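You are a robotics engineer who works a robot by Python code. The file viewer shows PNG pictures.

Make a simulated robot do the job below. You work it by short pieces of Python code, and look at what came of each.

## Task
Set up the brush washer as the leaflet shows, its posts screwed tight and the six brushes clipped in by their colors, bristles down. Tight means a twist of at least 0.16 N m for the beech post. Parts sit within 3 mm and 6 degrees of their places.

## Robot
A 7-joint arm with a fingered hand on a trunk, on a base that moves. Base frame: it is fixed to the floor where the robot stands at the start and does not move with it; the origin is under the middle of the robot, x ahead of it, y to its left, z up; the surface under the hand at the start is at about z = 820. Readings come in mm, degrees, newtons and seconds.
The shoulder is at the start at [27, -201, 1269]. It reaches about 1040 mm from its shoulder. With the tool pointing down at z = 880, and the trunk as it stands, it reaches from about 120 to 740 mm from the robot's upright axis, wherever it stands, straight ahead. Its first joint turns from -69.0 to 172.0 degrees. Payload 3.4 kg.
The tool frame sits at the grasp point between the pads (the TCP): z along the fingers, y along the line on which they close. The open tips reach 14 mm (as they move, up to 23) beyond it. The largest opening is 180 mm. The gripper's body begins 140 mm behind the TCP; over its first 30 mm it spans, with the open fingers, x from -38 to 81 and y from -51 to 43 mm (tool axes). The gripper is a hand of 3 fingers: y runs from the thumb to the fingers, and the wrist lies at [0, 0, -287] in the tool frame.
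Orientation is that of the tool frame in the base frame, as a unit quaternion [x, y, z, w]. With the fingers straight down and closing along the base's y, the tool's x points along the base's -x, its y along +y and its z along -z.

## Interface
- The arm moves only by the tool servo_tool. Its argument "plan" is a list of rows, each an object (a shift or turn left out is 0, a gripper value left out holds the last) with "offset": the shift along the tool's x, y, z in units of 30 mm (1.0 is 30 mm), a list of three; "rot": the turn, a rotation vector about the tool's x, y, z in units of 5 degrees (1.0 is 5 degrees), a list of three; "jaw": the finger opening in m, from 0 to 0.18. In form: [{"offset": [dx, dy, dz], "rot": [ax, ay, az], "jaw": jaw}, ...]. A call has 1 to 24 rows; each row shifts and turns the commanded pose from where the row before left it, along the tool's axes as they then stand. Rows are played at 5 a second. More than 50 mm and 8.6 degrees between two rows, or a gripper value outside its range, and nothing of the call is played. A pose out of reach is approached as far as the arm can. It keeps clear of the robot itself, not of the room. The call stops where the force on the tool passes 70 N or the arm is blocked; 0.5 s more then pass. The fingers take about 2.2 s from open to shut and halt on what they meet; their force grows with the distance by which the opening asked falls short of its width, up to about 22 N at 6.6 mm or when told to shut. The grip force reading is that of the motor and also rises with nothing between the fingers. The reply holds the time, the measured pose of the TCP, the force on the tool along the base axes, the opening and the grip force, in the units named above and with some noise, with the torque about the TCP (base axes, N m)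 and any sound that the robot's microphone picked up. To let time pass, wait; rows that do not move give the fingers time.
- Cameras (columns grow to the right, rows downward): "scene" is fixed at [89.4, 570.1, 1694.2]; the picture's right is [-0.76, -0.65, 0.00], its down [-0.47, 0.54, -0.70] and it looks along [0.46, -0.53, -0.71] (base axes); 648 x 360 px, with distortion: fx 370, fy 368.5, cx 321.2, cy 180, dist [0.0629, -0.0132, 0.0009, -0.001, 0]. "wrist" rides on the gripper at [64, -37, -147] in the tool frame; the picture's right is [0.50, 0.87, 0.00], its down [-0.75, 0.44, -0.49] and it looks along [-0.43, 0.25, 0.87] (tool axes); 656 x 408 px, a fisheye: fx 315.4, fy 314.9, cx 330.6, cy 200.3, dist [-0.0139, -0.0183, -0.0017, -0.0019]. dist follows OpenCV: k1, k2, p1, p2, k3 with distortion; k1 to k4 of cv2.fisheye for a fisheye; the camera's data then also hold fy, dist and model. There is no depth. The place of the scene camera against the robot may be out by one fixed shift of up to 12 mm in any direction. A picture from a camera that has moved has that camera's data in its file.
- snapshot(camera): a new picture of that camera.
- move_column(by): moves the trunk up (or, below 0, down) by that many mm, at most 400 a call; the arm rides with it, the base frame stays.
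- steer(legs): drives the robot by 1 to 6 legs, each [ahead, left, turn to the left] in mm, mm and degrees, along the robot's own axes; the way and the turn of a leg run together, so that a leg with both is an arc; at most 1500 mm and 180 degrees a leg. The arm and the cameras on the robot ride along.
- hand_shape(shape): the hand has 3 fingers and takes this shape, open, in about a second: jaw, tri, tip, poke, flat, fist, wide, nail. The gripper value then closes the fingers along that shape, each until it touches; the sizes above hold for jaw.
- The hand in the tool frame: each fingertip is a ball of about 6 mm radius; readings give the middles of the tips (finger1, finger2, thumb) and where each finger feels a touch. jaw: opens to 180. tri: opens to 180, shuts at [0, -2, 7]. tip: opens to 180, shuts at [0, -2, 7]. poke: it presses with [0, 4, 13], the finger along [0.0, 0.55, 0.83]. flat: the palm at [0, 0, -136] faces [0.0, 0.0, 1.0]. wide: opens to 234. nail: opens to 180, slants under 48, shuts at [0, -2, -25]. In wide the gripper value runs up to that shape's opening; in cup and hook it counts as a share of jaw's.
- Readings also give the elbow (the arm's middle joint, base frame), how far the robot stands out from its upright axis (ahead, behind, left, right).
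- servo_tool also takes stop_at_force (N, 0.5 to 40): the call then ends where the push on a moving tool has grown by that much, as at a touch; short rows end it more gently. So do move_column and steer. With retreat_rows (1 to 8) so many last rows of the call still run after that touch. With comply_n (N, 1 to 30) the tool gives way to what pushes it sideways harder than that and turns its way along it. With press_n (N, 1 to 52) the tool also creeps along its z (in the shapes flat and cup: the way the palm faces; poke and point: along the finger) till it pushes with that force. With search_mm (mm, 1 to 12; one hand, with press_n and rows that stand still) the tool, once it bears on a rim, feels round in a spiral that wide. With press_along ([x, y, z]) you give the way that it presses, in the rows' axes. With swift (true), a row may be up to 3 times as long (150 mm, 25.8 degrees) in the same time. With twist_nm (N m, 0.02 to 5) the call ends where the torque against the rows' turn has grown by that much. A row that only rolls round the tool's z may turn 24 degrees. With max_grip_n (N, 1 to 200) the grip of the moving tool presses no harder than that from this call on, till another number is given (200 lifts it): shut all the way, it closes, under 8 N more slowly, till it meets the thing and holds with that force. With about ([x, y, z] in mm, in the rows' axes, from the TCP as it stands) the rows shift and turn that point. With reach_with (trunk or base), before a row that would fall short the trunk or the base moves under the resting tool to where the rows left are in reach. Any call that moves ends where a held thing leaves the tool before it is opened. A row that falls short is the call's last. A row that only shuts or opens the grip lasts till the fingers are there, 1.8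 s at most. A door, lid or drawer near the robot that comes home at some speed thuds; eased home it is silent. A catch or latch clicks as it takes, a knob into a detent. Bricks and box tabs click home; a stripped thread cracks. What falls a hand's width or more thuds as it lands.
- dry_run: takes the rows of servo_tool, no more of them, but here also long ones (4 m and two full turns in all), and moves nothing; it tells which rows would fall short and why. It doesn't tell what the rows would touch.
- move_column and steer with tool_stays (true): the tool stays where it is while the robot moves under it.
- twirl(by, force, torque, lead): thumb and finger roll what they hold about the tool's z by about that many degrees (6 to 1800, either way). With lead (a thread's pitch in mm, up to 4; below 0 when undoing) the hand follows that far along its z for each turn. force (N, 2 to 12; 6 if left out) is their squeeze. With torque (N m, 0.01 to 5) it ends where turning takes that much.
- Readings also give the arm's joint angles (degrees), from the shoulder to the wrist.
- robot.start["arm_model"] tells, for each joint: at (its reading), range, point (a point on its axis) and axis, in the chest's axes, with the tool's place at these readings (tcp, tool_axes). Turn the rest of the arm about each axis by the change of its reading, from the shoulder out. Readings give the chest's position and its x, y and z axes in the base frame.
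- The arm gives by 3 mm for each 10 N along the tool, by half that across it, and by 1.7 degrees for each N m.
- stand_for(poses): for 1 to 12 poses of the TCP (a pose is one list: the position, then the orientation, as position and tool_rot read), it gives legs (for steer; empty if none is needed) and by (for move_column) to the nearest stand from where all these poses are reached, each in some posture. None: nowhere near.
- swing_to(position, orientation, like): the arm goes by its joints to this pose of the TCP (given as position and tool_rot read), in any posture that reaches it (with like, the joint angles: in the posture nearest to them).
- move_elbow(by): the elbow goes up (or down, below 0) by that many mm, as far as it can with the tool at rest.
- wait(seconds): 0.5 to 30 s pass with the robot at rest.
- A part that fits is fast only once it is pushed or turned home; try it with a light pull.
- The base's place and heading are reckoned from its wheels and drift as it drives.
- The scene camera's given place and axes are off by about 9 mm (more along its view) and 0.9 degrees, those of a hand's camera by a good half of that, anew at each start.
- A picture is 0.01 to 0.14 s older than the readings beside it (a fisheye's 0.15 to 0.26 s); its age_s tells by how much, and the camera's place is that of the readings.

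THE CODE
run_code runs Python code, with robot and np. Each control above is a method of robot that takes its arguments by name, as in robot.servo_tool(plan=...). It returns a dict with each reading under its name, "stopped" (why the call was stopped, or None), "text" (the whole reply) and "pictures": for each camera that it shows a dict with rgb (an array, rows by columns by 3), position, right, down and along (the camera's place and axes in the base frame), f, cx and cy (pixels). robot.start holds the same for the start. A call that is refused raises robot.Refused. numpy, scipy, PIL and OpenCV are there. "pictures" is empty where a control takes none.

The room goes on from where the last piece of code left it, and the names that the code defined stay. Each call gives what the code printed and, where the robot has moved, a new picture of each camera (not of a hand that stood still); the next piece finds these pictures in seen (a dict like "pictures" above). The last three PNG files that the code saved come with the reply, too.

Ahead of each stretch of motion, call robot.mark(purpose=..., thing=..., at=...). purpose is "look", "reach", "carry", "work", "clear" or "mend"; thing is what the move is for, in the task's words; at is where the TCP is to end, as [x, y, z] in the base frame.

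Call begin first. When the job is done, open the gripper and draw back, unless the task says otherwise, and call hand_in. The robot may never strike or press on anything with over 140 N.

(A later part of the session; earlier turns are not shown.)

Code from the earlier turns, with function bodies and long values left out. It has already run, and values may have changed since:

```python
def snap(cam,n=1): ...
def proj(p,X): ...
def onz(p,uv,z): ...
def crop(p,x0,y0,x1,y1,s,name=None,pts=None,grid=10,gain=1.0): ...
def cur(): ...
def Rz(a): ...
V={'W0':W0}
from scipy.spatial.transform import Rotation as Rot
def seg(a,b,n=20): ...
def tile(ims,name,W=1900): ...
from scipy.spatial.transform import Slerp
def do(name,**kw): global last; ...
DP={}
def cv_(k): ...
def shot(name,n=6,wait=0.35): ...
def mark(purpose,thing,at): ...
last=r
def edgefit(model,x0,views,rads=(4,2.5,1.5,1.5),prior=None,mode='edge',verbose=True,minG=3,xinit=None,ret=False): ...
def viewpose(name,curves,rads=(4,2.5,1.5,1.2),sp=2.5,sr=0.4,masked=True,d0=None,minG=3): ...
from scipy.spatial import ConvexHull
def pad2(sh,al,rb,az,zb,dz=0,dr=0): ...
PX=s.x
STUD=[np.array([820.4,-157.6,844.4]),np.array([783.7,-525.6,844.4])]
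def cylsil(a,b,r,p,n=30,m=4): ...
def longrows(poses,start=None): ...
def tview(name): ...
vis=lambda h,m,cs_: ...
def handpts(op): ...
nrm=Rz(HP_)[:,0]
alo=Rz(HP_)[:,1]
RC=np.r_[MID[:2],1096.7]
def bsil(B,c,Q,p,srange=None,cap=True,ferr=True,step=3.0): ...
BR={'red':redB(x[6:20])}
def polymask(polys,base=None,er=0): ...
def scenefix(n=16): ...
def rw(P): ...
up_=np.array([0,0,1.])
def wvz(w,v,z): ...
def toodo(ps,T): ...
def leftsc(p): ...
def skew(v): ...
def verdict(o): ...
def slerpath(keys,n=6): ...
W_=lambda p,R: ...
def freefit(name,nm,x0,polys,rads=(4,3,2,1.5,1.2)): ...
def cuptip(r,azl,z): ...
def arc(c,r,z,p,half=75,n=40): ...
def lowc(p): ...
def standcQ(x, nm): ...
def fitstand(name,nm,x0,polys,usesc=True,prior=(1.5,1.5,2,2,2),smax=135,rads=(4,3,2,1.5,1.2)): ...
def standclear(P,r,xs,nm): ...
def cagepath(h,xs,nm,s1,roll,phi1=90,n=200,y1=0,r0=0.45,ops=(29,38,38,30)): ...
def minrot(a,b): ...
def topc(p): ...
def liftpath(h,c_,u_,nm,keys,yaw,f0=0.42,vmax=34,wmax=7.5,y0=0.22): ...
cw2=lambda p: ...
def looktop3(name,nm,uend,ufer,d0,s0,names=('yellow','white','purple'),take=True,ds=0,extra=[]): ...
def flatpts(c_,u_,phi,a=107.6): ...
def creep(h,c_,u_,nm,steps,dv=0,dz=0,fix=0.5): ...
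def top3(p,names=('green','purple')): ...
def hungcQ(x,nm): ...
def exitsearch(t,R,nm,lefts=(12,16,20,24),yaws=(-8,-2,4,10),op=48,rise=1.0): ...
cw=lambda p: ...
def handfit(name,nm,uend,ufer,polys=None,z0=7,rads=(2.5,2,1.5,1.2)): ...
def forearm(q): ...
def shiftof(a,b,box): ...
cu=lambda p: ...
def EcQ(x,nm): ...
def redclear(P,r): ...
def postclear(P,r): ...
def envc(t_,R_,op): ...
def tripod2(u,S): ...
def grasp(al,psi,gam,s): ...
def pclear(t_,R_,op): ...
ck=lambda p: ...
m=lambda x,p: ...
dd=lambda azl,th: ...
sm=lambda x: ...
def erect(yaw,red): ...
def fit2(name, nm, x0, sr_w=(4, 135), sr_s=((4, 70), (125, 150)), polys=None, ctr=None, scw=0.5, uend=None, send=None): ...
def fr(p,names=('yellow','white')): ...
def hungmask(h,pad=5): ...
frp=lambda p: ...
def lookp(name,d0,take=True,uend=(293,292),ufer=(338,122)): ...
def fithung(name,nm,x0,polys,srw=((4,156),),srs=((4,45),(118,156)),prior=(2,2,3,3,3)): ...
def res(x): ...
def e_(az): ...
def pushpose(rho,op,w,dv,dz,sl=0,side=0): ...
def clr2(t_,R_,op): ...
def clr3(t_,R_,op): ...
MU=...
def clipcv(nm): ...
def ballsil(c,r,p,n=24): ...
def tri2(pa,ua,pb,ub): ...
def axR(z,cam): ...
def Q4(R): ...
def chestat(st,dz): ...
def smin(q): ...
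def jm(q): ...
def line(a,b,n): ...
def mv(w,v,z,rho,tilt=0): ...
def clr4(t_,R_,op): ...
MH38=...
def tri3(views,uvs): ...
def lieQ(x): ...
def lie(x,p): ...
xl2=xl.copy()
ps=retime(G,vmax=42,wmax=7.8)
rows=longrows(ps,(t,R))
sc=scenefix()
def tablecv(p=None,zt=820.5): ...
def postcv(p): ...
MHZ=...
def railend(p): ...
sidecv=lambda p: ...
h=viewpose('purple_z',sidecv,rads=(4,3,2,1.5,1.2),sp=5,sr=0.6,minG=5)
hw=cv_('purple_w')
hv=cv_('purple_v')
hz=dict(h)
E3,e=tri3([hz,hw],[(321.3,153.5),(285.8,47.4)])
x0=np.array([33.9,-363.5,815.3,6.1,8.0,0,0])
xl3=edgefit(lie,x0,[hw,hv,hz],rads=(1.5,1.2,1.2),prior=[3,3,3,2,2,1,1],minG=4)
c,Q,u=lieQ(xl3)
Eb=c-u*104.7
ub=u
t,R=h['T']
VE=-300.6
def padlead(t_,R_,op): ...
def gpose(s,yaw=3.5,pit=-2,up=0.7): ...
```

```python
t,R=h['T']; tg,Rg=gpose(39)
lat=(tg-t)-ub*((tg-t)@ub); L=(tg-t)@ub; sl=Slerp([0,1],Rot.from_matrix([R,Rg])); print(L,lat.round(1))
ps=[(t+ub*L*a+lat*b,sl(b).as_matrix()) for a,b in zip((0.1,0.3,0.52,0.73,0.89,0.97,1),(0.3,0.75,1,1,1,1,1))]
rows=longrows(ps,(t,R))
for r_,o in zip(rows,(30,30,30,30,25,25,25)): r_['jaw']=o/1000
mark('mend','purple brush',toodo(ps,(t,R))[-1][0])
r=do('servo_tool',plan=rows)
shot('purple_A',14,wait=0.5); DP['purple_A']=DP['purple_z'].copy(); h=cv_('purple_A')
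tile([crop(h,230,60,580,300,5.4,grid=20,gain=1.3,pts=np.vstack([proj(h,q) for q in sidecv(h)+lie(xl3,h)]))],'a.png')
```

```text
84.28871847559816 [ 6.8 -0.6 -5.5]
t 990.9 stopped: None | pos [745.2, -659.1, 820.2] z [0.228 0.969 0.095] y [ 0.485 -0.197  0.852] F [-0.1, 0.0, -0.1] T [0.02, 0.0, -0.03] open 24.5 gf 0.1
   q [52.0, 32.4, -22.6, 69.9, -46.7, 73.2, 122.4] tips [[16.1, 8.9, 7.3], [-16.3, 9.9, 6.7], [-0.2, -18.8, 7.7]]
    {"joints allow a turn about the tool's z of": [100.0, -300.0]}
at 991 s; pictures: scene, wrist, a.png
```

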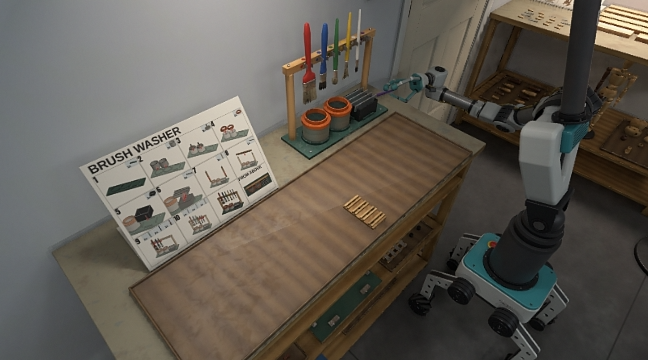

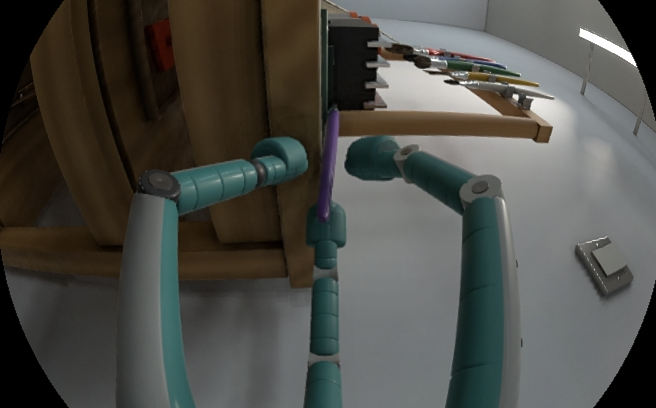

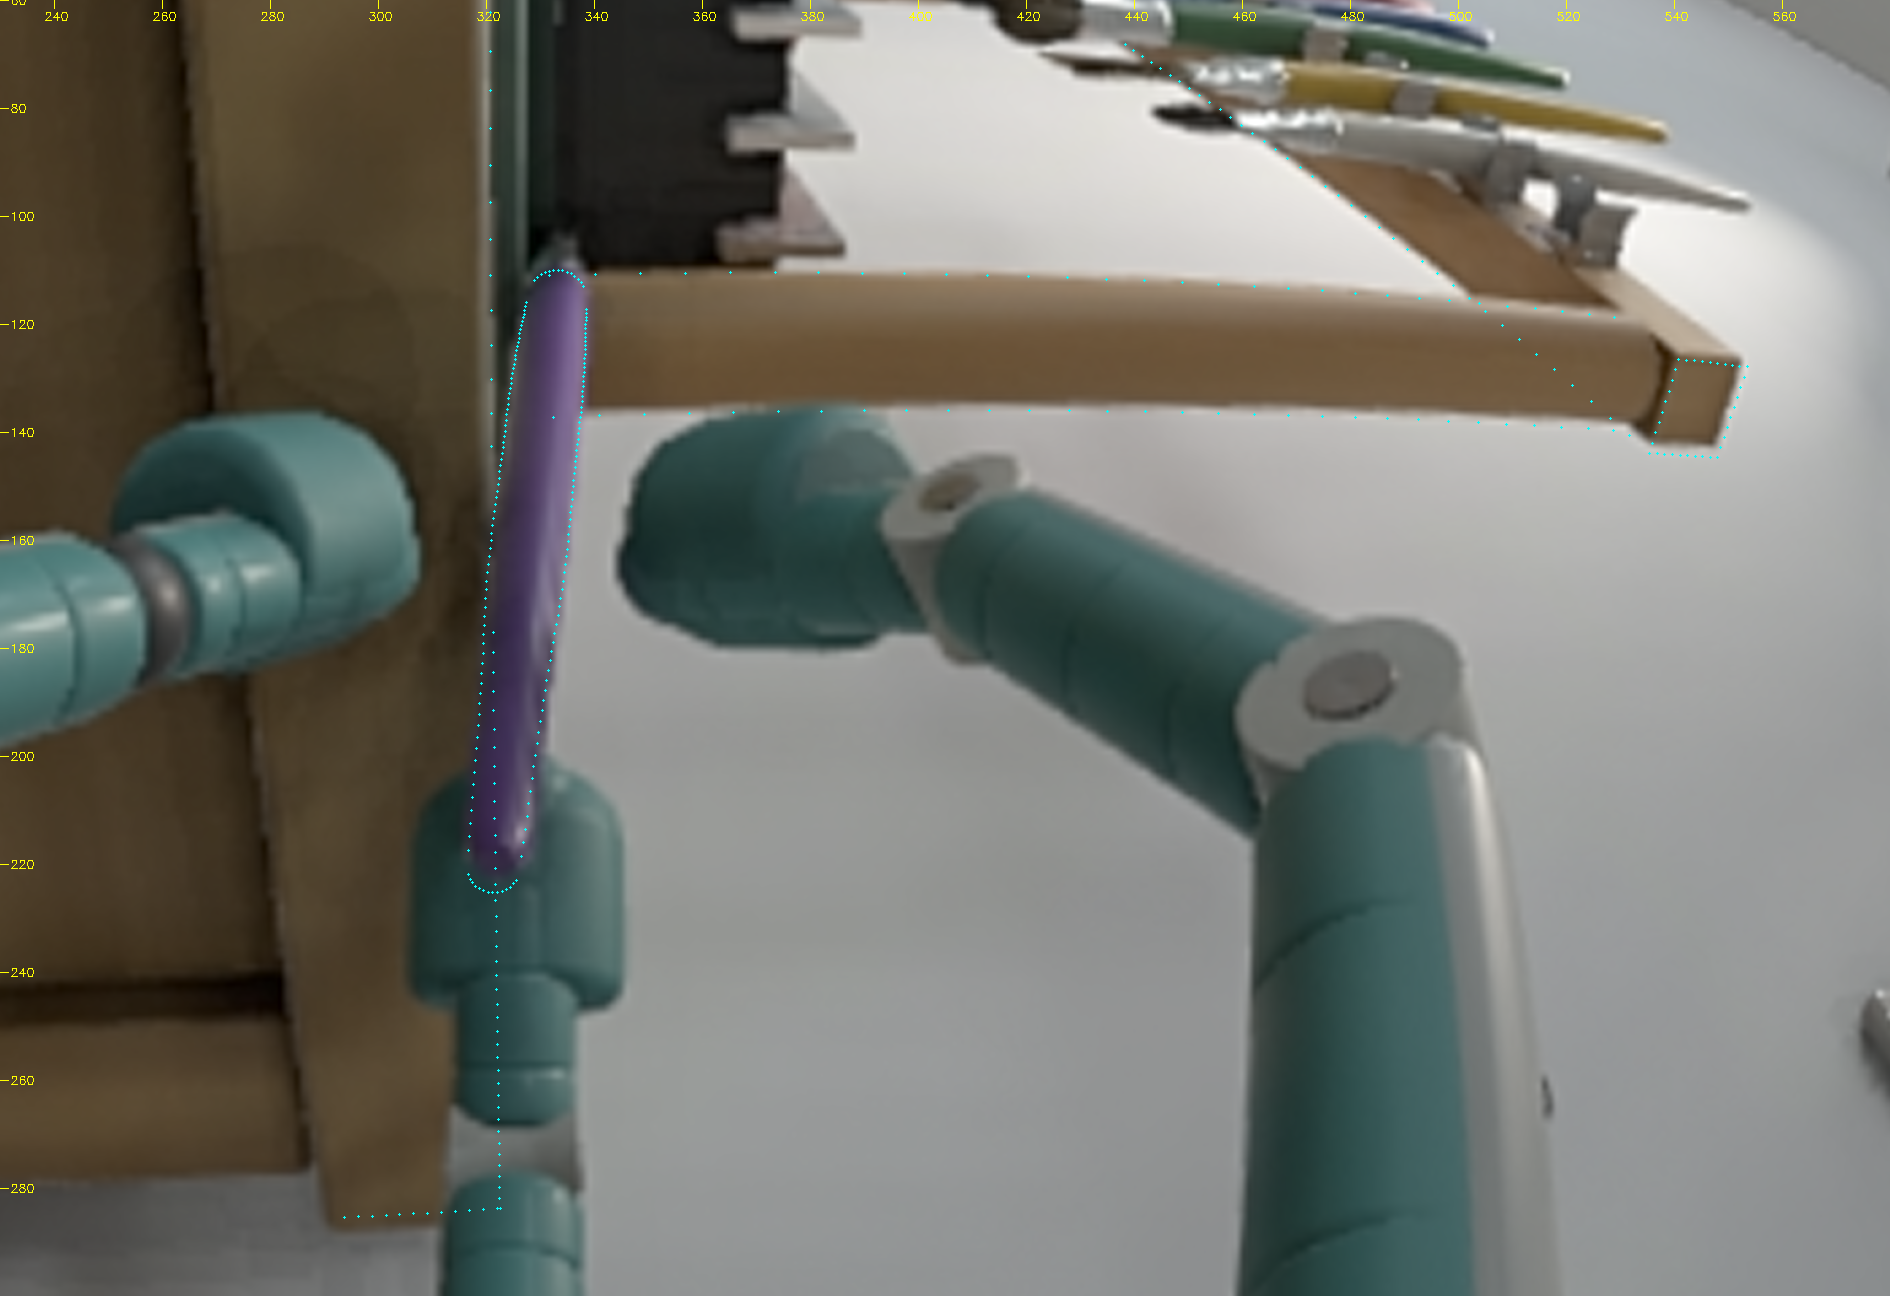

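```python
MHA2=[[(248,152),(260,135),(292,134),(310,158),(306,174),(264,188),(180,216),(198,408),(108,408),(120,200),(134,170),(160,167),(243,156)],[(342,162),(352,137),(390,132),(404,143),(422,142),(474,170),(504,178),(524,260),(524,408),(443,408),(458,290),(460,216),(404,184),(352,181)],[(304,226),(348,226),(348,250),(341,256),(345,408),(303,408),(310,256),(302,250)]]
V['purple_A']['mask']=polymask(MHA2+[[(322,104),(343,104),(334,228),(312,228)]])
hA0=cv_('purple_A')
hA=viewpose('purple_A',sidecv,rads=(3,2,1.5,1.2),sp=5,sr=0.6,minG=5,d0=DP['purple_z'])
def rep(x,T):
    t,R=T; c,Q,u=lieQ(x); ct=R.T@(c-t); ut=R.T@u; k=(7-ct[2])/ut[2]; print('  at tips: xy',(ct+ut*k)[:2].round(1),'s %.1f'%(104.7+k),'dir',ut.round(3),'| world end',x[:5].round(1)); return ct+ut*k,ut,104.7+k
for nm_,hh in (('odometry',hA0),('viewpose',hA)):
    a=dict(hh); a['mask']=polymask(MHA2); print(nm_)
    x=edgefit(lie,xl3,[hz,a],rads=(3,2,1.5,1.2),prior=[4,4,4,2,2,1,1],minG=4); rep(x,hh['T'])
    x=edgefit(lie,xl3,[hz,a,hw],rads=(3,2,1.5,1.2),prior=[4,4,4,2,2,1,1],minG=4); rep(x,hh['T']); print('  pad lead',round(padlead(*hh['T'],25),1))
xl4=x; h=hA
print('centre of tips',np.mean(last['fingertips'],0).round(1))
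tile([crop(h,290,95,370,235,8,grid=10,gain=1.3,pts=np.vstack([proj(h,q) for q in lie(xl4,h)]))],'a.png')
```

```text
purple_A pose corr [-5.16 -2.89 -0.63 -0.21  0.09 -0.76]
odometry
[  39.4  -370.85  815.14    5.79    7.84    0.      0.  ] n 292 med 0.39
  at tips: xy [ 3.7 -2.3] s 47.9 dir [0.069 0.002 0.998] | world end [  39.4 -370.9  815.1    5.8    7.8]
[  32.95 -362.32  815.99    4.87    7.88    0.      0.  ] n 420 med 0.31
  at tips: xy [-0.8 -0.1] s 38.4 dir [ 0.083 -0.006  0.997] | world end [  33.  -362.3  816.     4.9    7.9]
  pad lead 7.9
viewpose
[  41.98 -374.87  815.22    6.27    7.26    0.      0.  ] n 282 med 0.31
  at tips: xy [ 5.4 -3.1] s 47.0 dir [0.051 0.008 0.999] | world end [  42.  -374.9  815.2    6.3    7.3]
[  32.55 -362.65  815.69    4.73    7.8     0.      0.  ] n 391 med 0.35
  at tips: xy [-1.2 -0.2] s 33.5 dir [0.079 0.003 0.997] | world end [  32.6 -362.6  815.7    4.7    7.8]
  pad lead 13.3
centre of tips [-0.1  0.   7.2]
at 991 s; pictures: a.png
```

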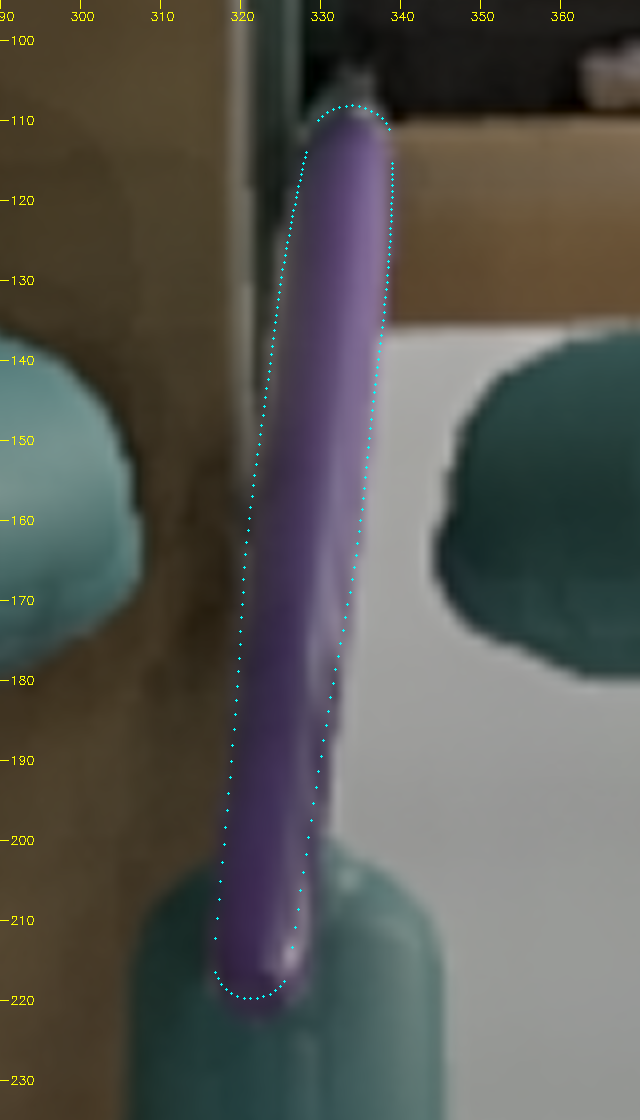

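```python
sc=scenefix(24); sc['position']=np.array(V['green_a']['sc']['position']); V['purple_A']['sc']=sc
def padsil(T,tips,p):
    t,R=T; out=[]
    for tip,az in zip(tips,(30,150,270)):
        P=t+(pad2(PX[:6],PX[7],0,az,0)+tip+PX[8:11])@R.T; uv=proj(p,P); H=ConvexHull(uv); out.append(P[H.vertices])
    return out
tips=np.array(last['fingertips']); ims=[crop(sc,365,62,420,112,16,grid=5,gain=1.5)]
for hh in (hA0,hA):
    ims.append(crop(sc,365,62,420,112,16,grid=5,gain=1.5,pts=np.vstack([proj(sc,q) for q in padsil(hh['T'],tips,sc)+lie(np.r_[xl3[:5],0,0],sc)])))
sz=V['purple_z']['sc']; ims.append(crop(sz,380,62,435,112,16,grid=5,gain=1.5,pts=np.vstack([proj(sz,q) for q in padsil(hz['T'],np.array(V['purple_z']['rd']['fingertips']),sz)+lie(np.r_[xl3[:5],0,0],sz)])))
tile(ims,'a.png',W=1800)
```

```text
scene shift [ 0.52 -1.35]
at 991 s; pictures: a.png
```

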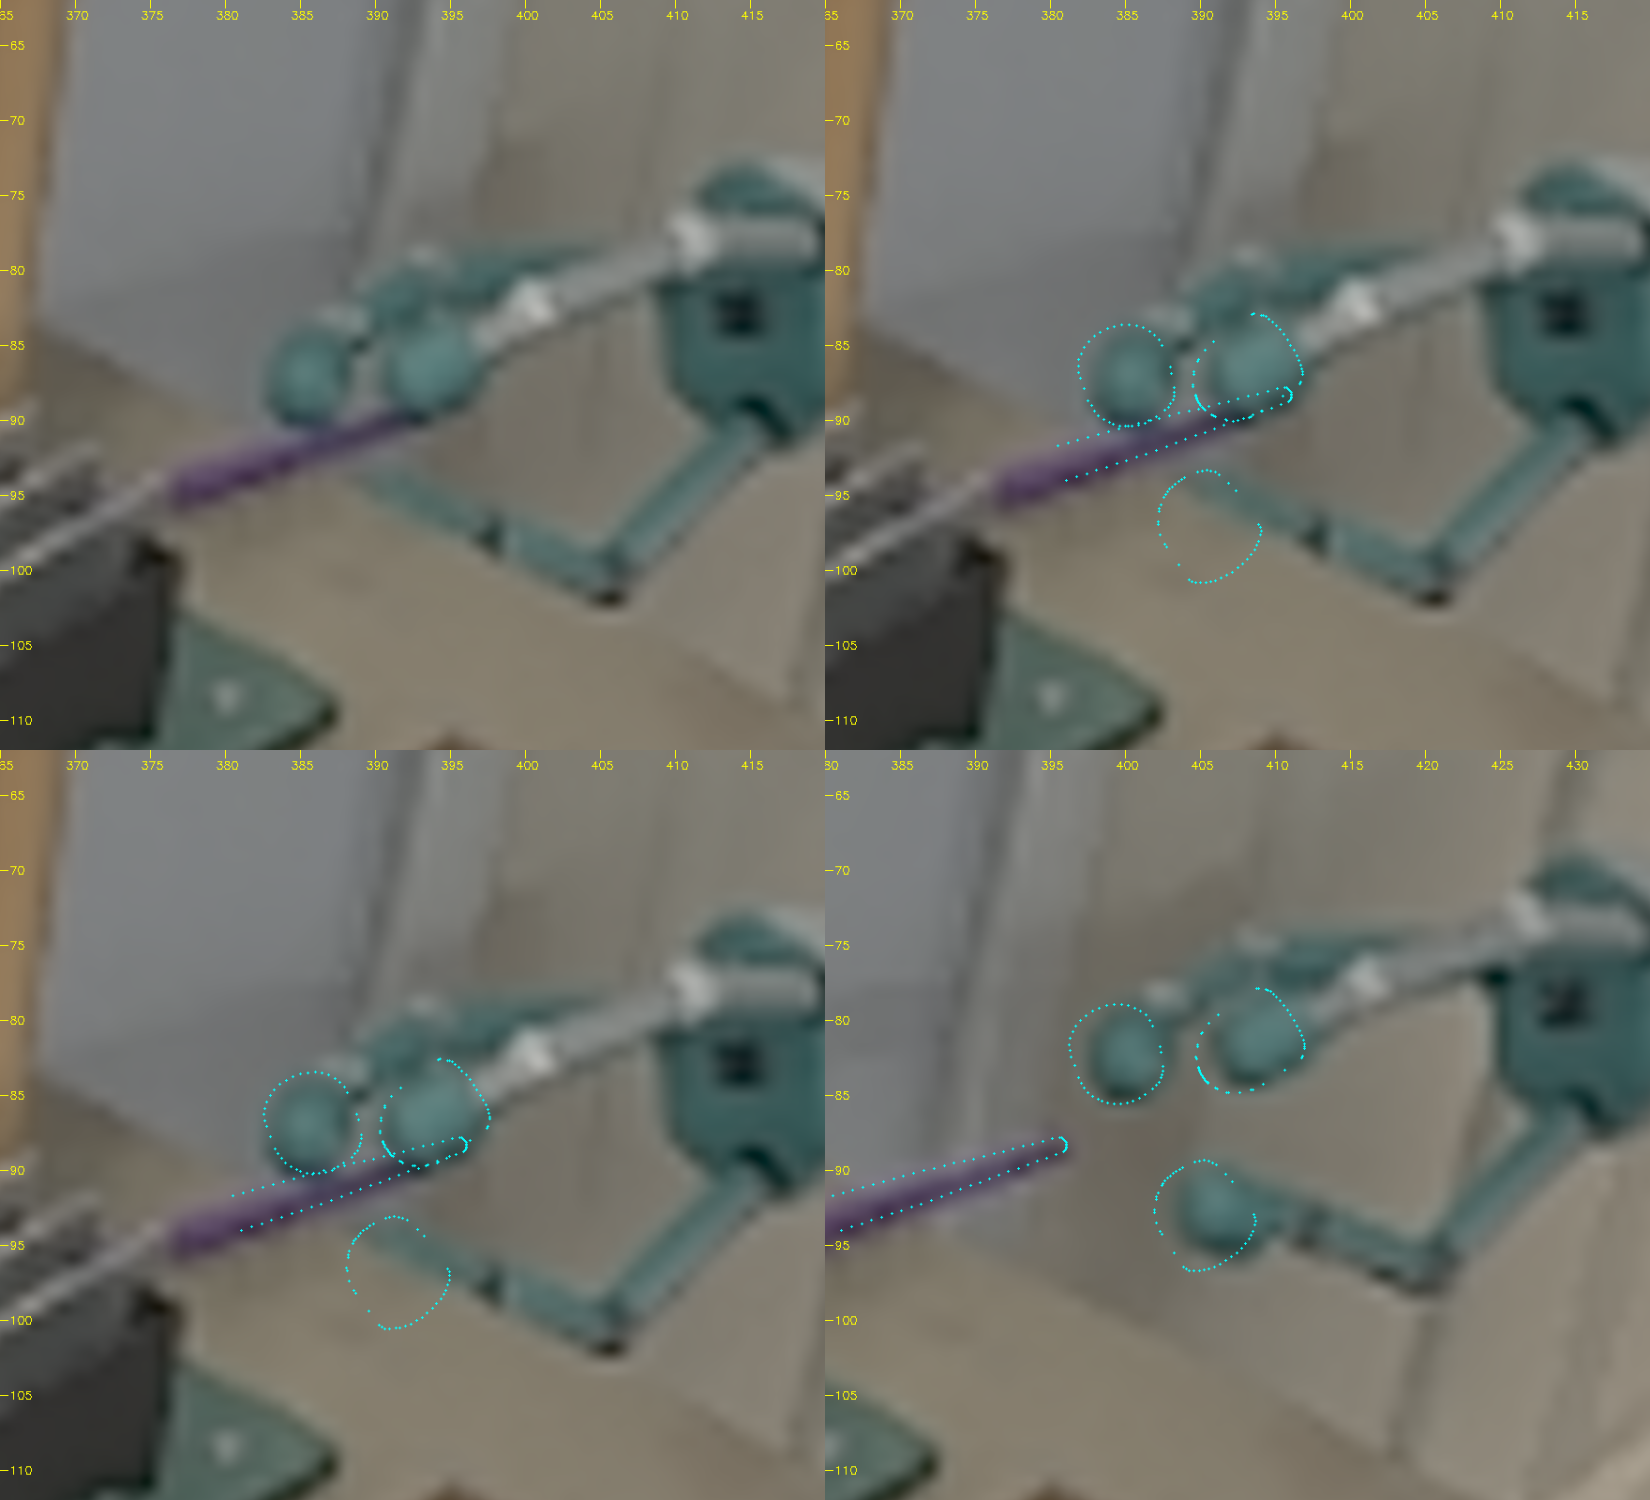

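```python
DP['purple_A']=DP['purple_z'].copy(); h=cv_('purple_A'); t,R=h['T']
d=ub*4+R@np.array([-0.4,-0.1,0])+up_*0.5
rows=longrows([(t+d*0.6,R),(t+d,R)],(t,R)); rows[0]['jaw']=0.021; rows[1]['jaw']=0.017
mark('mend','purple brush',toodo([(t+d,R)],(t,R))[0][0])
r=do('servo_tool',plan=rows+[{'jaw':0.0},{},{}],max_grip_n=5)
shot('purple_B',14,wait=0.4); DP['purple_B']=DP['purple_z'].copy(); h=cv_('purple_B')
tile([crop(h,260,80,400,250,7,grid=10,gain=1.3),crop(h,260,80,400,250,7,grid=10,gain=1.3,pts=np.vstack([proj(h,q) for q in lie(xl3,h)]))],'a.png',W=2000)
```

```text
t 993.0 stopped: None | pos [746.2, -657.0, 820.1] z [0.228 0.969 0.095] y [ 0.485 -0.197  0.852] F [-0.5, 0.7, -0.6] T [0.02, -0.03, 0.0] open 3.1 gf 4.8
   q [52.1, 31.7, -21.8, 69.8, -47.7, 73.4, 123.0] tips [[6.9, 3.7, 6.7], [-8.0, 5.4, 7.0], [0.5, -6.3, 6.9]]
    {'mean force': [0.33, 0.42, -0.04], 'touch': [[1.6, 2.5, 6.8], [-3.9, 3.0, 6.8], [-0.7, -1.6, 7.2]], "joints allow a turn about the tool's z of": [100.0, -300.0]}
at 993 s; pictures: scene, wrist, a.png
```

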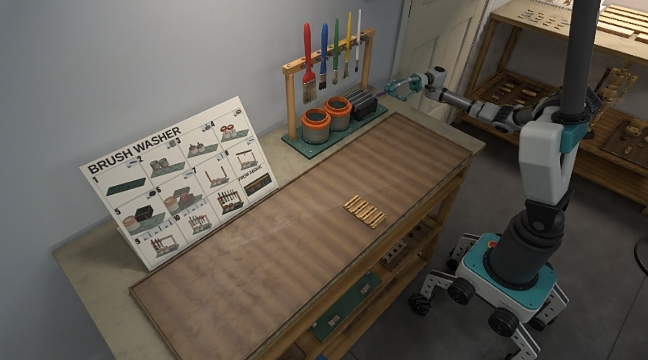

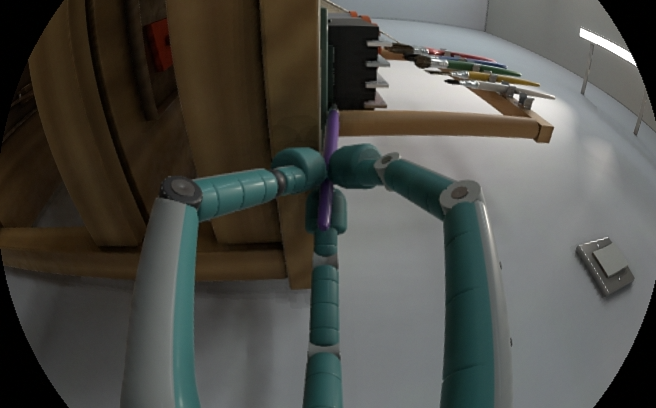

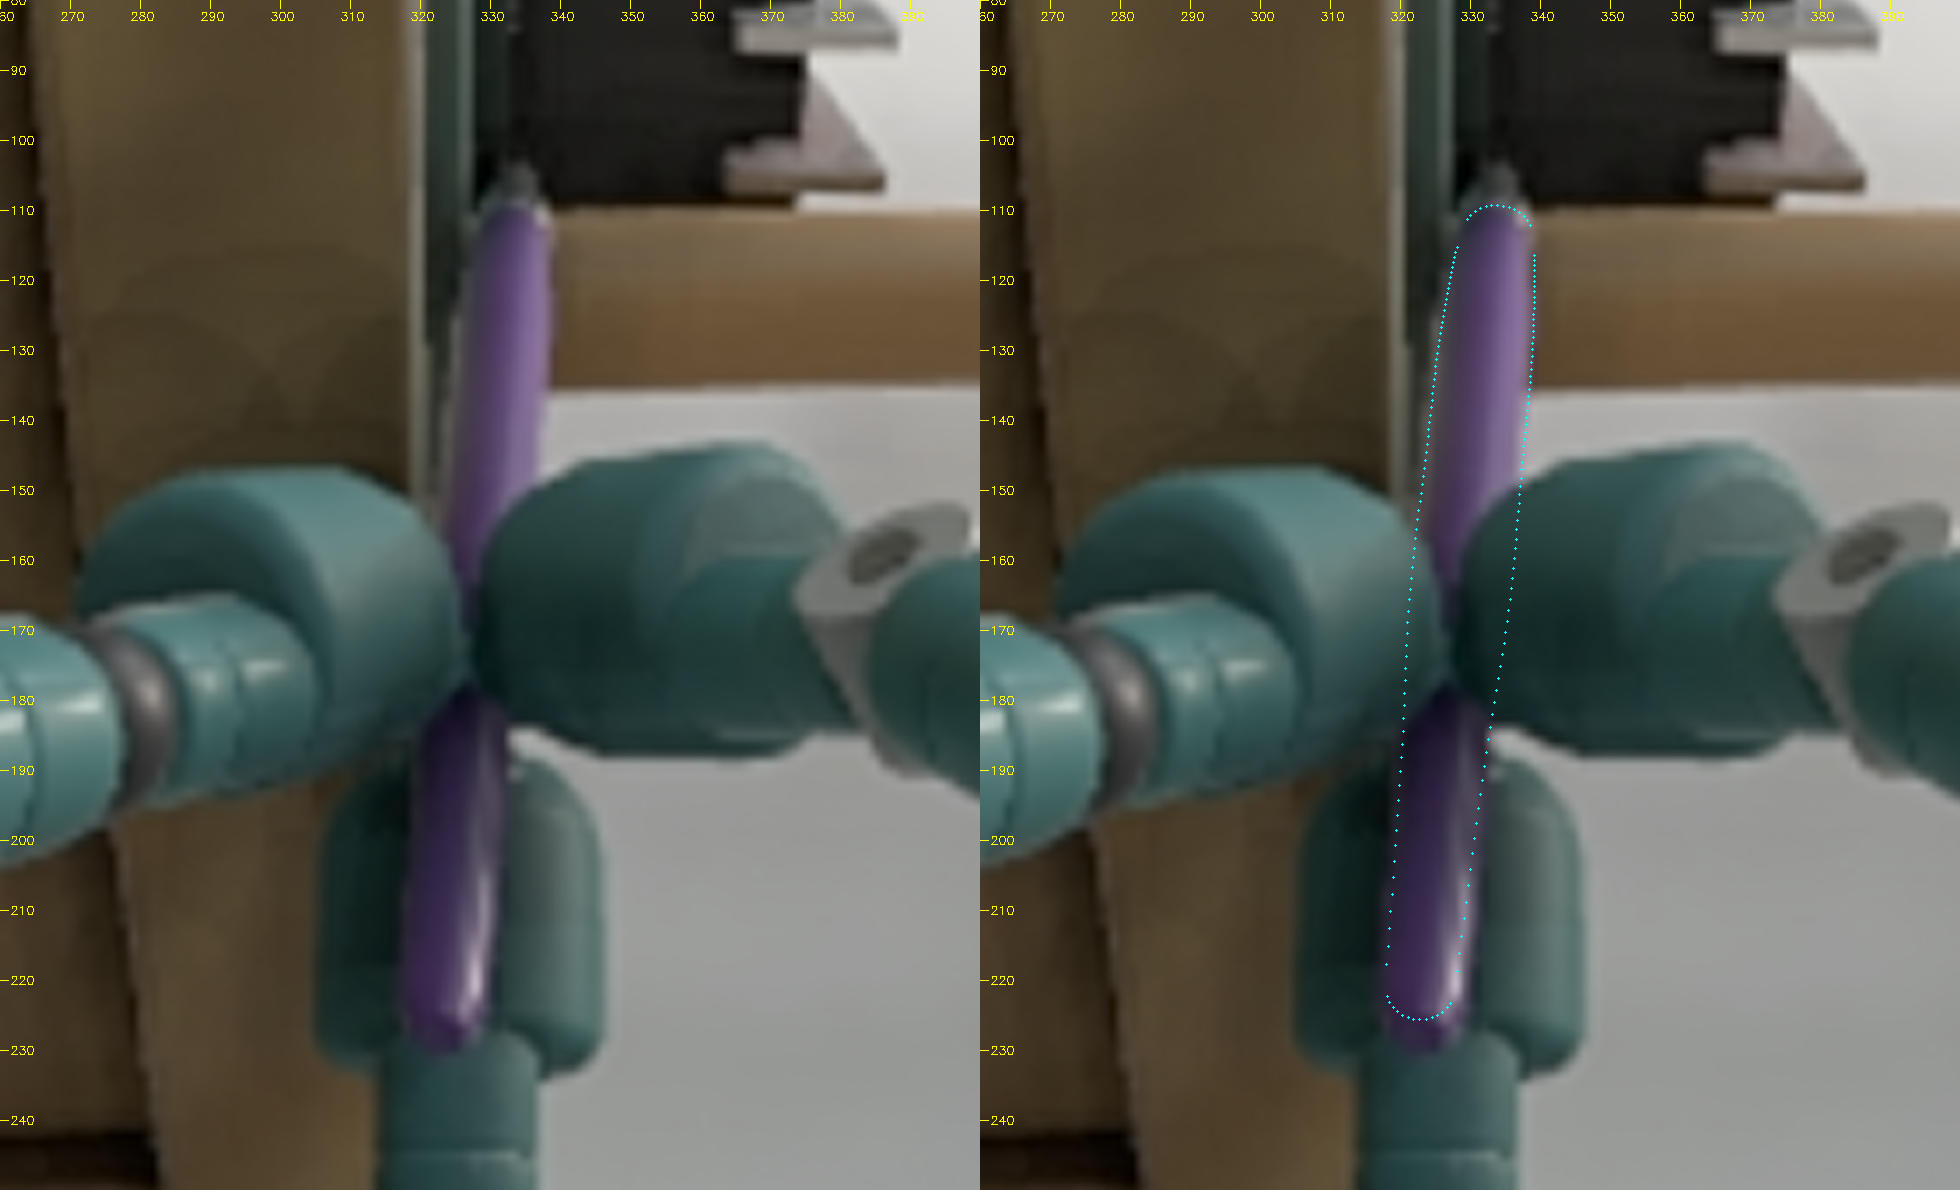

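```python
def fitin(name,x0,ctr,polys,pri=(.05,.05,6,0.4,0.4),rads=(4,3,2,1.5,1.2)):
    f=tview(name); f['mask']=polymask(polys)
    def cQ(x):
        u=np.array([x[0],x[1],1.]); u/=np.linalg.norm(u); y=np.cross(u,[0.3,1,0]); y/=np.linalg.norm(y); return np.r_[x[3:5],7.]+u*(104.7-x[2]),np.stack([-u,y,np.cross(-u,y)],1),u
    m=lambda x,p:bsil(BR['purple'],*cQ(x)[:2],p,srange=(5,156),step=2)
    x=edgefit(m,np.r_[x0,ctr],[f],rads=rads,prior=list(pri),minG=5); return x,cQ(x),f,vis(f,f['mask'],m(x,f))
MCB=[[(268,160),(285,145),(325,145),(330,165),(326,182),(275,200),(196,222),(196,408),(115,408),(125,260),(155,180),(190,172),(265,165)],[(326,160),(340,143),(378,141),(400,152),(480,178),(500,230),(516,408),(436,408),(440,212),(380,192),(326,186)]]
xB,(cB,QB,uB),f,pts=fitin('purple_B',[0.08,0,42],[-0.7,1.6],MCB)
t,R=h['T']; print('world dir',(R@uB).round(3),ub.round(3),'end',rw(t+R@(cB-uB*104.7)))
dirp=ub*[1,1,0]+up_*np.tan(np.radians(7.2))*np.linalg.norm(ub[:2]); dirp/=np.linalg.norm(dirp)
ps=[(t-dirp*29.5*a+up_*0.3*min(1,a*3),R) for a in (0.12,0.35,0.62,0.85,1)]
rows=longrows(ps,(t,R)); P_B=cur()
mark('mend','purple brush',toodo(ps,(t,R))[-1][0])
r=do('servo_tool',plan=rows+[{},{}])
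shot('purple_C',10,wait=0.3); DP['purple_C']=DP['purple_z'].copy(); h=cv_('purple_C'); print('moved',(cur()[0]-P_B[0]).round(1),(cur()[0]-P_B[0])@dirp)
xC,(cC,QC_,uC),f2,pts2=fitin('purple_C',xB[:3],xB[3:5],MCB)
sc=snap('scene',8)
tile([crop(f,290,85,370,245,7,grid=10,gain=1.3,pts=pts),crop(f2,290,85,370,245,7,grid=10,gain=1.3,pts=pts2),crop(sc,360,62,430,120,11,grid=5,gain=1.5)],'a.png',W=2000)
```

```text
[ 0.1  -0.02 39.65 -0.92  0.74] n 106 med 0.3
world dir [0.155 0.979 0.132] [0.195 0.971 0.137] end [  30.2 -362.1  816.2]
t 994.6 stopped: None | pos [739.8, -685.7, 818.2] z [0.228 0.969 0.095] y [ 0.485 -0.197  0.852] F [-0.1, 0.5, 0.4] T [0.02, -0.02, -0.04] open 3.2 gf 4.9
   q [51.6, 33.7, -20.8, 68.4, -46.0, 76.1, 122.0] tips [[6.9, 3.7, 6.7], [-8.0, 5.4, 7.0], [0.5, -6.3, 6.9]]
    {'mean force': [-0.11, -0.18, 0.52], 'touch': [[1.5, 2.9, 6.9], [-4.0, 3.2, 7.0], [-1.1, -2.1, 7.0]], "joints allow a turn about the tool's z of": [80.0, -300.0]}
moved [ -6.4 -28.7  -1.9] -29.404580604860506
[ 0.11 -0.06 38.68 -0.9   0.72] n 113 med 0.25
at 995 s; pictures: scene, wrist, a.png
```

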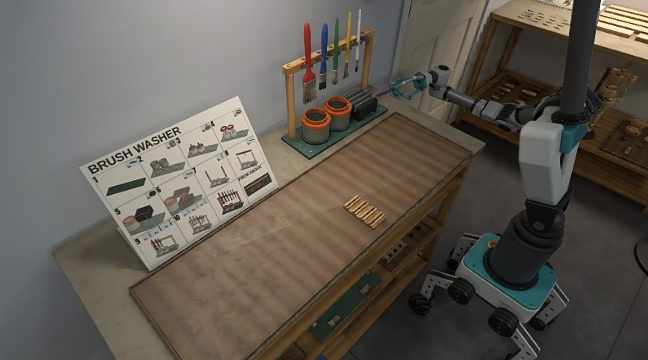

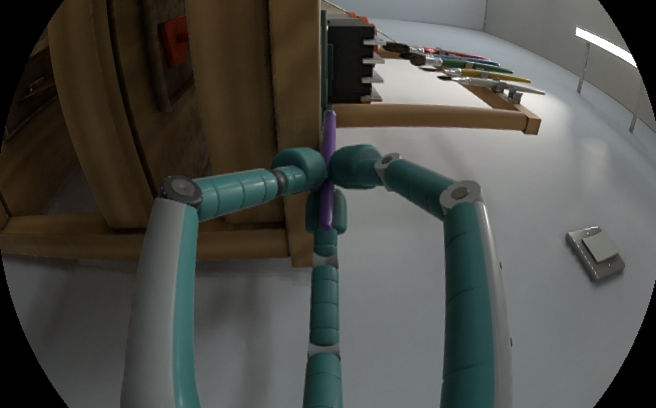

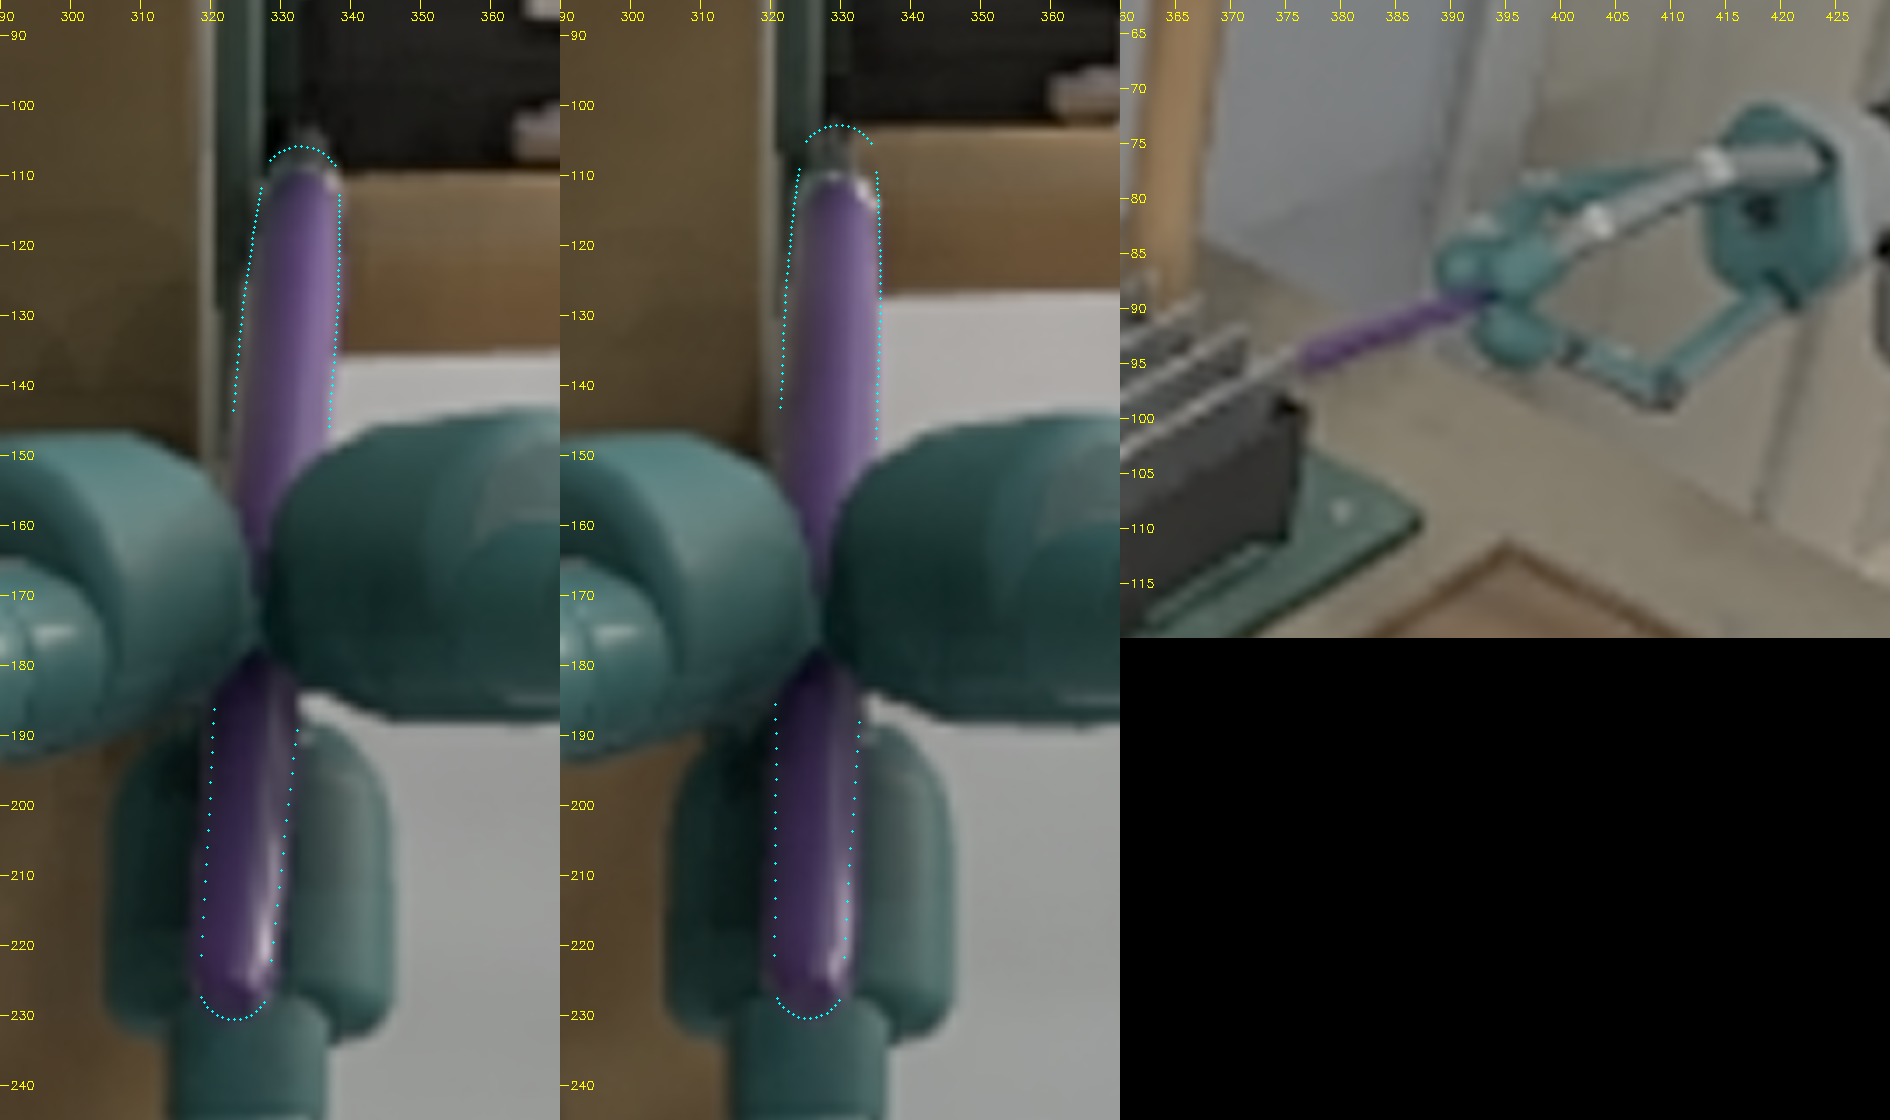

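```python
r=do('servo_tool',plan=[{'jaw':0.009},{'jaw':0.021}])
shot('purple_D',12,wait=0.6); DP['purple_D']=DP['purple_z'].copy(); h=cv_('purple_D')
sc=scenefix(16); sc['position']=np.array(V['green_a']['sc']['position']); V['purple_D']['sc']=sc
MHD=[[(252,152),(264,137),(296,136),(314,160),(308,176),(266,190),(182,218),(198,408),(108,408),(120,200),(138,170),(162,168),(245,158)],[(338,162),(349,138),(388,133),(402,145),(420,144),(472,170),(502,178),(522,260),(522,408),(441,408),(456,290),(458,216),(402,186),(348,183)]]
a=dict(h); a['mask']=polymask(MHD); s2=dict(sc); s2['mask']=np.ones(sc['rgb'].shape[:2],np.float32)
def lie2(x,p):
    c,Q,u=lieQ(x)
    if p['model']!='fisheye': return bsil(BR['purple'],c+x[5]*np.array(p['right'])+x[6]*np.array(p['down']),Q,p,srange=(62,122),step=4,ferr=False,cap=False)
    return bsil(BR['purple'],c,Q,p,srange=(4,156),step=2)
x0=np.array([36.5,-391.5,815.5,5.2,5.8,1.2,0]); xD=edgefit(lie2,x0,[a,s2],rads=(3,2,1.5,1.2),prior=[3,1.0,3,1.5,2,.5,.5],minG=4); rep(xD,h['T'])
tile([crop(h,290,85,370,245,7,grid=10,gain=1.3,pts=vis(a,a['mask'],lie2(xD,a))),crop(sc,360,62,430,120,14,grid=5,gain=1.5,pts=np.vstack([proj(sc,q) for q in lie2(xD,sc)]))],'a.png',W=2000)
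```

```text
t 995.8 stopped: None | pos [739.7, -685.6, 818.1] z [0.228 0.969 0.095] y [ 0.485 -0.197  0.852] F [0.5, 0.0, 0.0] T [0.01, 0.0, 0.0] open 21.7 gf 0.0
   q [51.6, 33.7, -20.8, 68.4, -46.1, 76.1, 122.0] tips [[13.8, 8.3, 7.4], [-14.9, 8.5, 7.2], [0.2, -16.4, 7.4]]
    {'mean force': [-0.2, 0.05, 0.03], "joints allow a turn about the tool's z of": [80.0, -300.0]}
scene shift [ 0.48 -1.42]
[  38.71 -391.99  815.2     5.89    5.71    1.24    0.14] n 173 med 0.25
  at tips: xy [ 1.9 -0.4] s 41.8 dir [ 0.047 -0.032  0.998] | world end [  38.7 -392.   815.2    5.9    5.7]
at 996 s; pictures: scene, wrist, a.png
```

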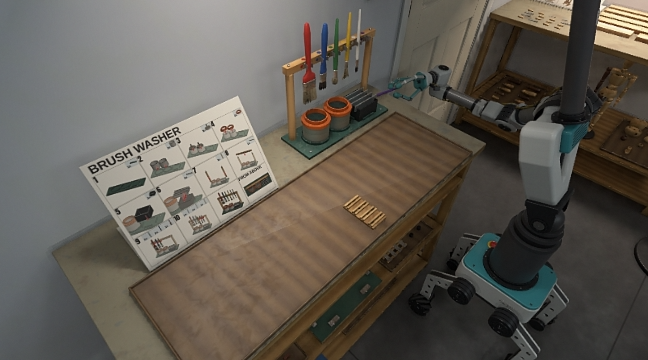

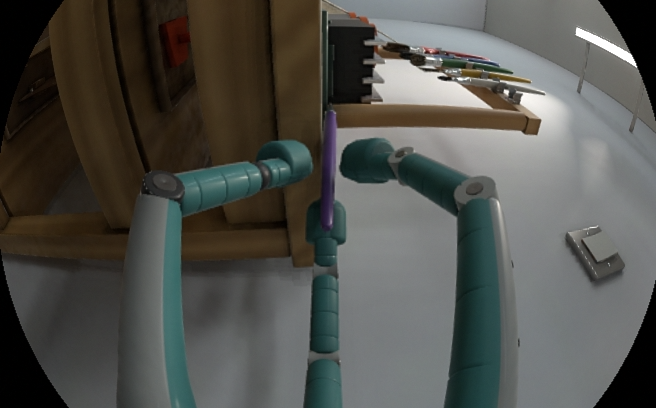

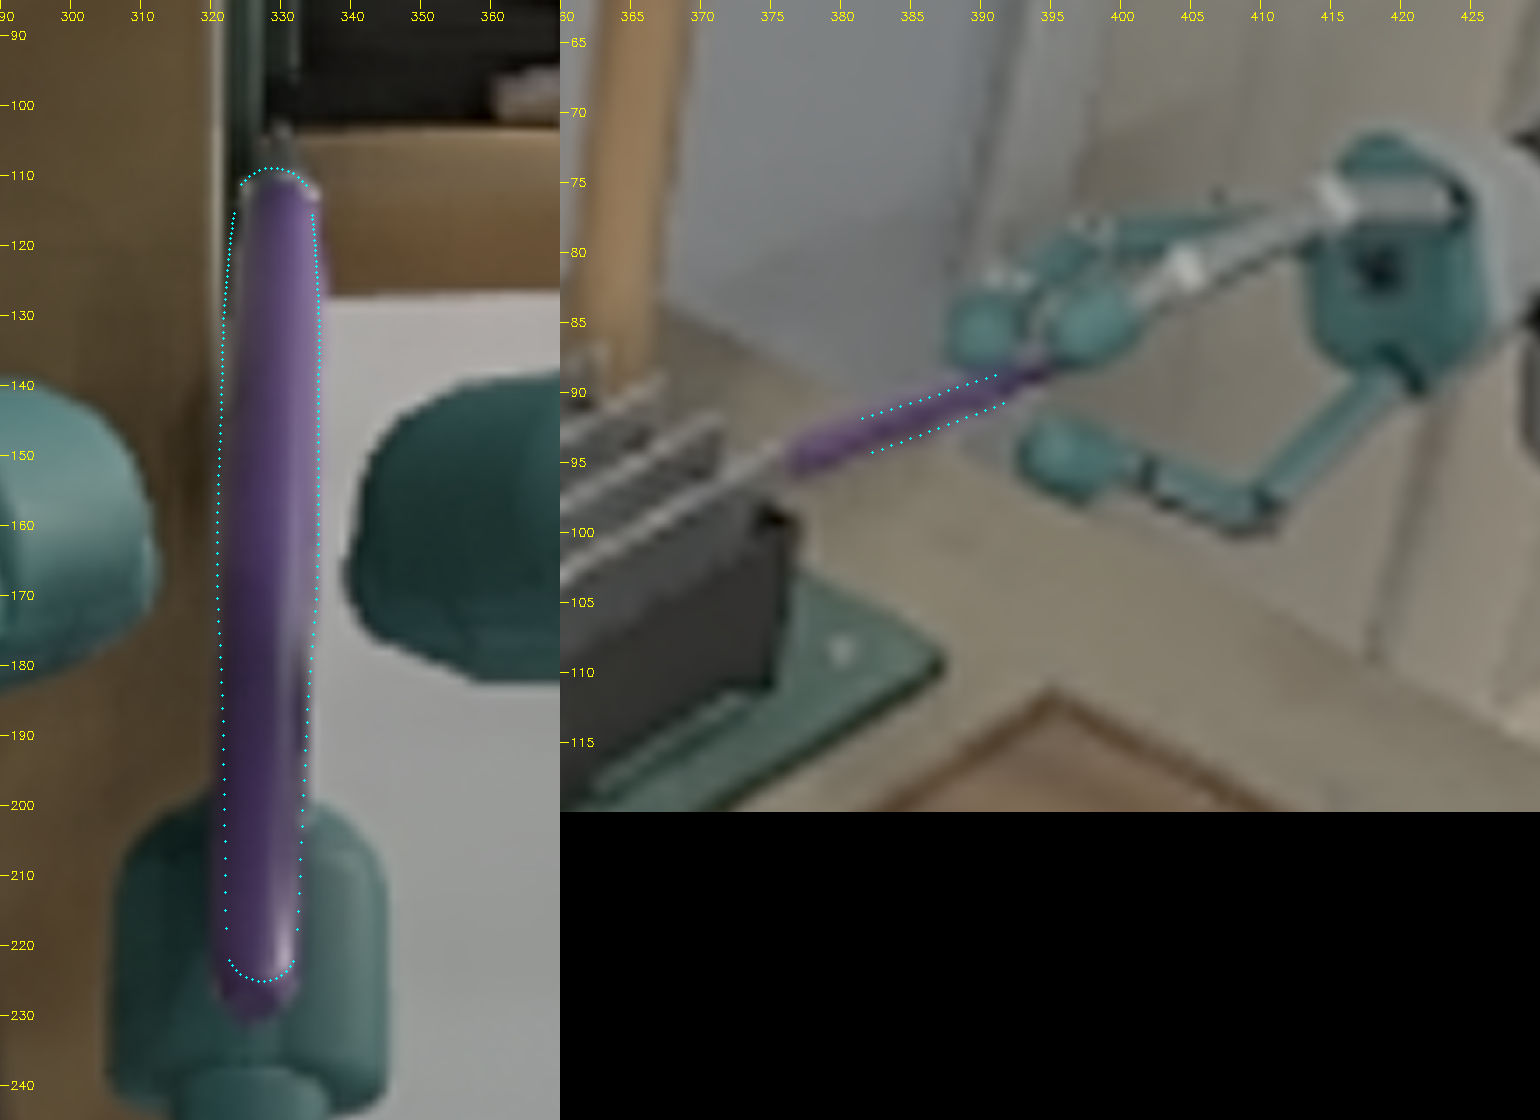

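```python
xD2,(cD,QD,uD),f,pts=fitin('purple_D',[0.068,-0.036,41],[-0.8,1.2],MHD,pri=(.03,.03,4,0.4,0.4),rads=(2,1.5,1.2))
t,R=h['T']; ub=R@uD; Eb=t+R@(cD-uD*104.7); print('end',rw(Eb),'yaw/slope',np.degrees([np.arcsin(ub@nrm),np.arcsin(ub[2])]).round(1),'axis at table edge',rw(Eb+ub*(VE-rw(Eb)[1])/(ub@alo)),(VE-rw(Eb)[1])/(ub@alo))
tg,Rg=gpose(78.3,yaw=3.0,pit=-1.5,up=0.6); print('lead',padlead(tg,Rg,20),padlead(tg,Rg,10),'z',Rg[:,2].round(3),'turn',np.degrees(Rot.from_matrix(Rg@R.T).magnitude()))
lat=(tg-t)-ub*((tg-t)@ub); L=(tg-t)@ub; sl=Slerp([0,1],Rot.from_matrix([R,Rg])); print(L,lat.round(1))
ps=[(t+ub*L*a+lat*b,sl(b).as_matrix()) for a,b in zip((0.1,0.24,0.38,0.52,0.66,0.78,0.87,0.93,0.97,1),(0.2,0.5,0.8,1,1,1,1,1,1,1))]
mark('mend','purple brush',toodo(ps,(t,R))[-1][0]); P_D=cur()
r=do('servo_tool',plan=longrows(ps,(t,R))+[{},{}],stop_at_force=2)
shot('purple_E',12,wait=0.4); DP['purple_E']=DP['purple_z'].copy(); h=cv_('purple_E'); t,R=h['T']
et=R.T@(Eb-t); ut=R.T@ub; k=(7-et[2])/ut[2]; print('predicted at tips',(et+ut*k).round(1),'s %.1f'%k,ut.round(3),'lead',padlead(t,R,21))
xE,(cE,QE,uE),f2,pts2=fitin('purple_E',[ut[0],ut[1],k],(et+ut*k)[:2],MHD,pri=(.01,.02,1.5,2,2),rads=(4,3,2,1.5,1.2))
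tile([crop(f,290,85,370,245,6,grid=10,gain=1.3,pts=pts),crop(f2,270,90,390,310,5.5,grid=10,gain=1.3,pts=pts2)],'a.png',W=2000)
```

```text
[ 0.07 -0.04 40.69 -0.75  1.16] n 141 med 0.32
end [  34.6 -391.4  815.1] yaw/slope [4.5 6. ] axis at table edge [  27.4 -300.6  824.6] 91.57980387801005
lead -1.4148967912852868 -0.7490565484541207 z [0.227 0.971 0.078] turn 2.1831506561323986
37.569387593424814 [ 1.4 -0.4  1.4]
t 998.5 stopped: None | pos [747.4, -647.1, 822.2] z [0.205 0.976 0.071] y [ 0.495 -0.165  0.853] F [-1.2, -0.5, 0.2] T [0.0, 0.0, 0.0] open 22.0 gf 0.1
   q [54.0, 32.0, -23.8, 69.4, -48.1, 73.7, 123.9] tips [[13.8, 8.9, 7.0], [-14.9, 8.5, 7.2], [0.2, -16.4, 7.4]]
    {'mean force': [-0.53, 0.42, 0.14], "joints allow a turn about the tool's z of": [100.0, -300.0]}
predicted at tips [0.5 0.2 7. ] s 77.7 [ 0.064 -0.004  0.998] lead -0.8729806052430718
[ 0.05  0.01 79.41  1.77 -1.41] n 162 med 0.29
at 998 s; pictures: scene, wrist, a.png
```

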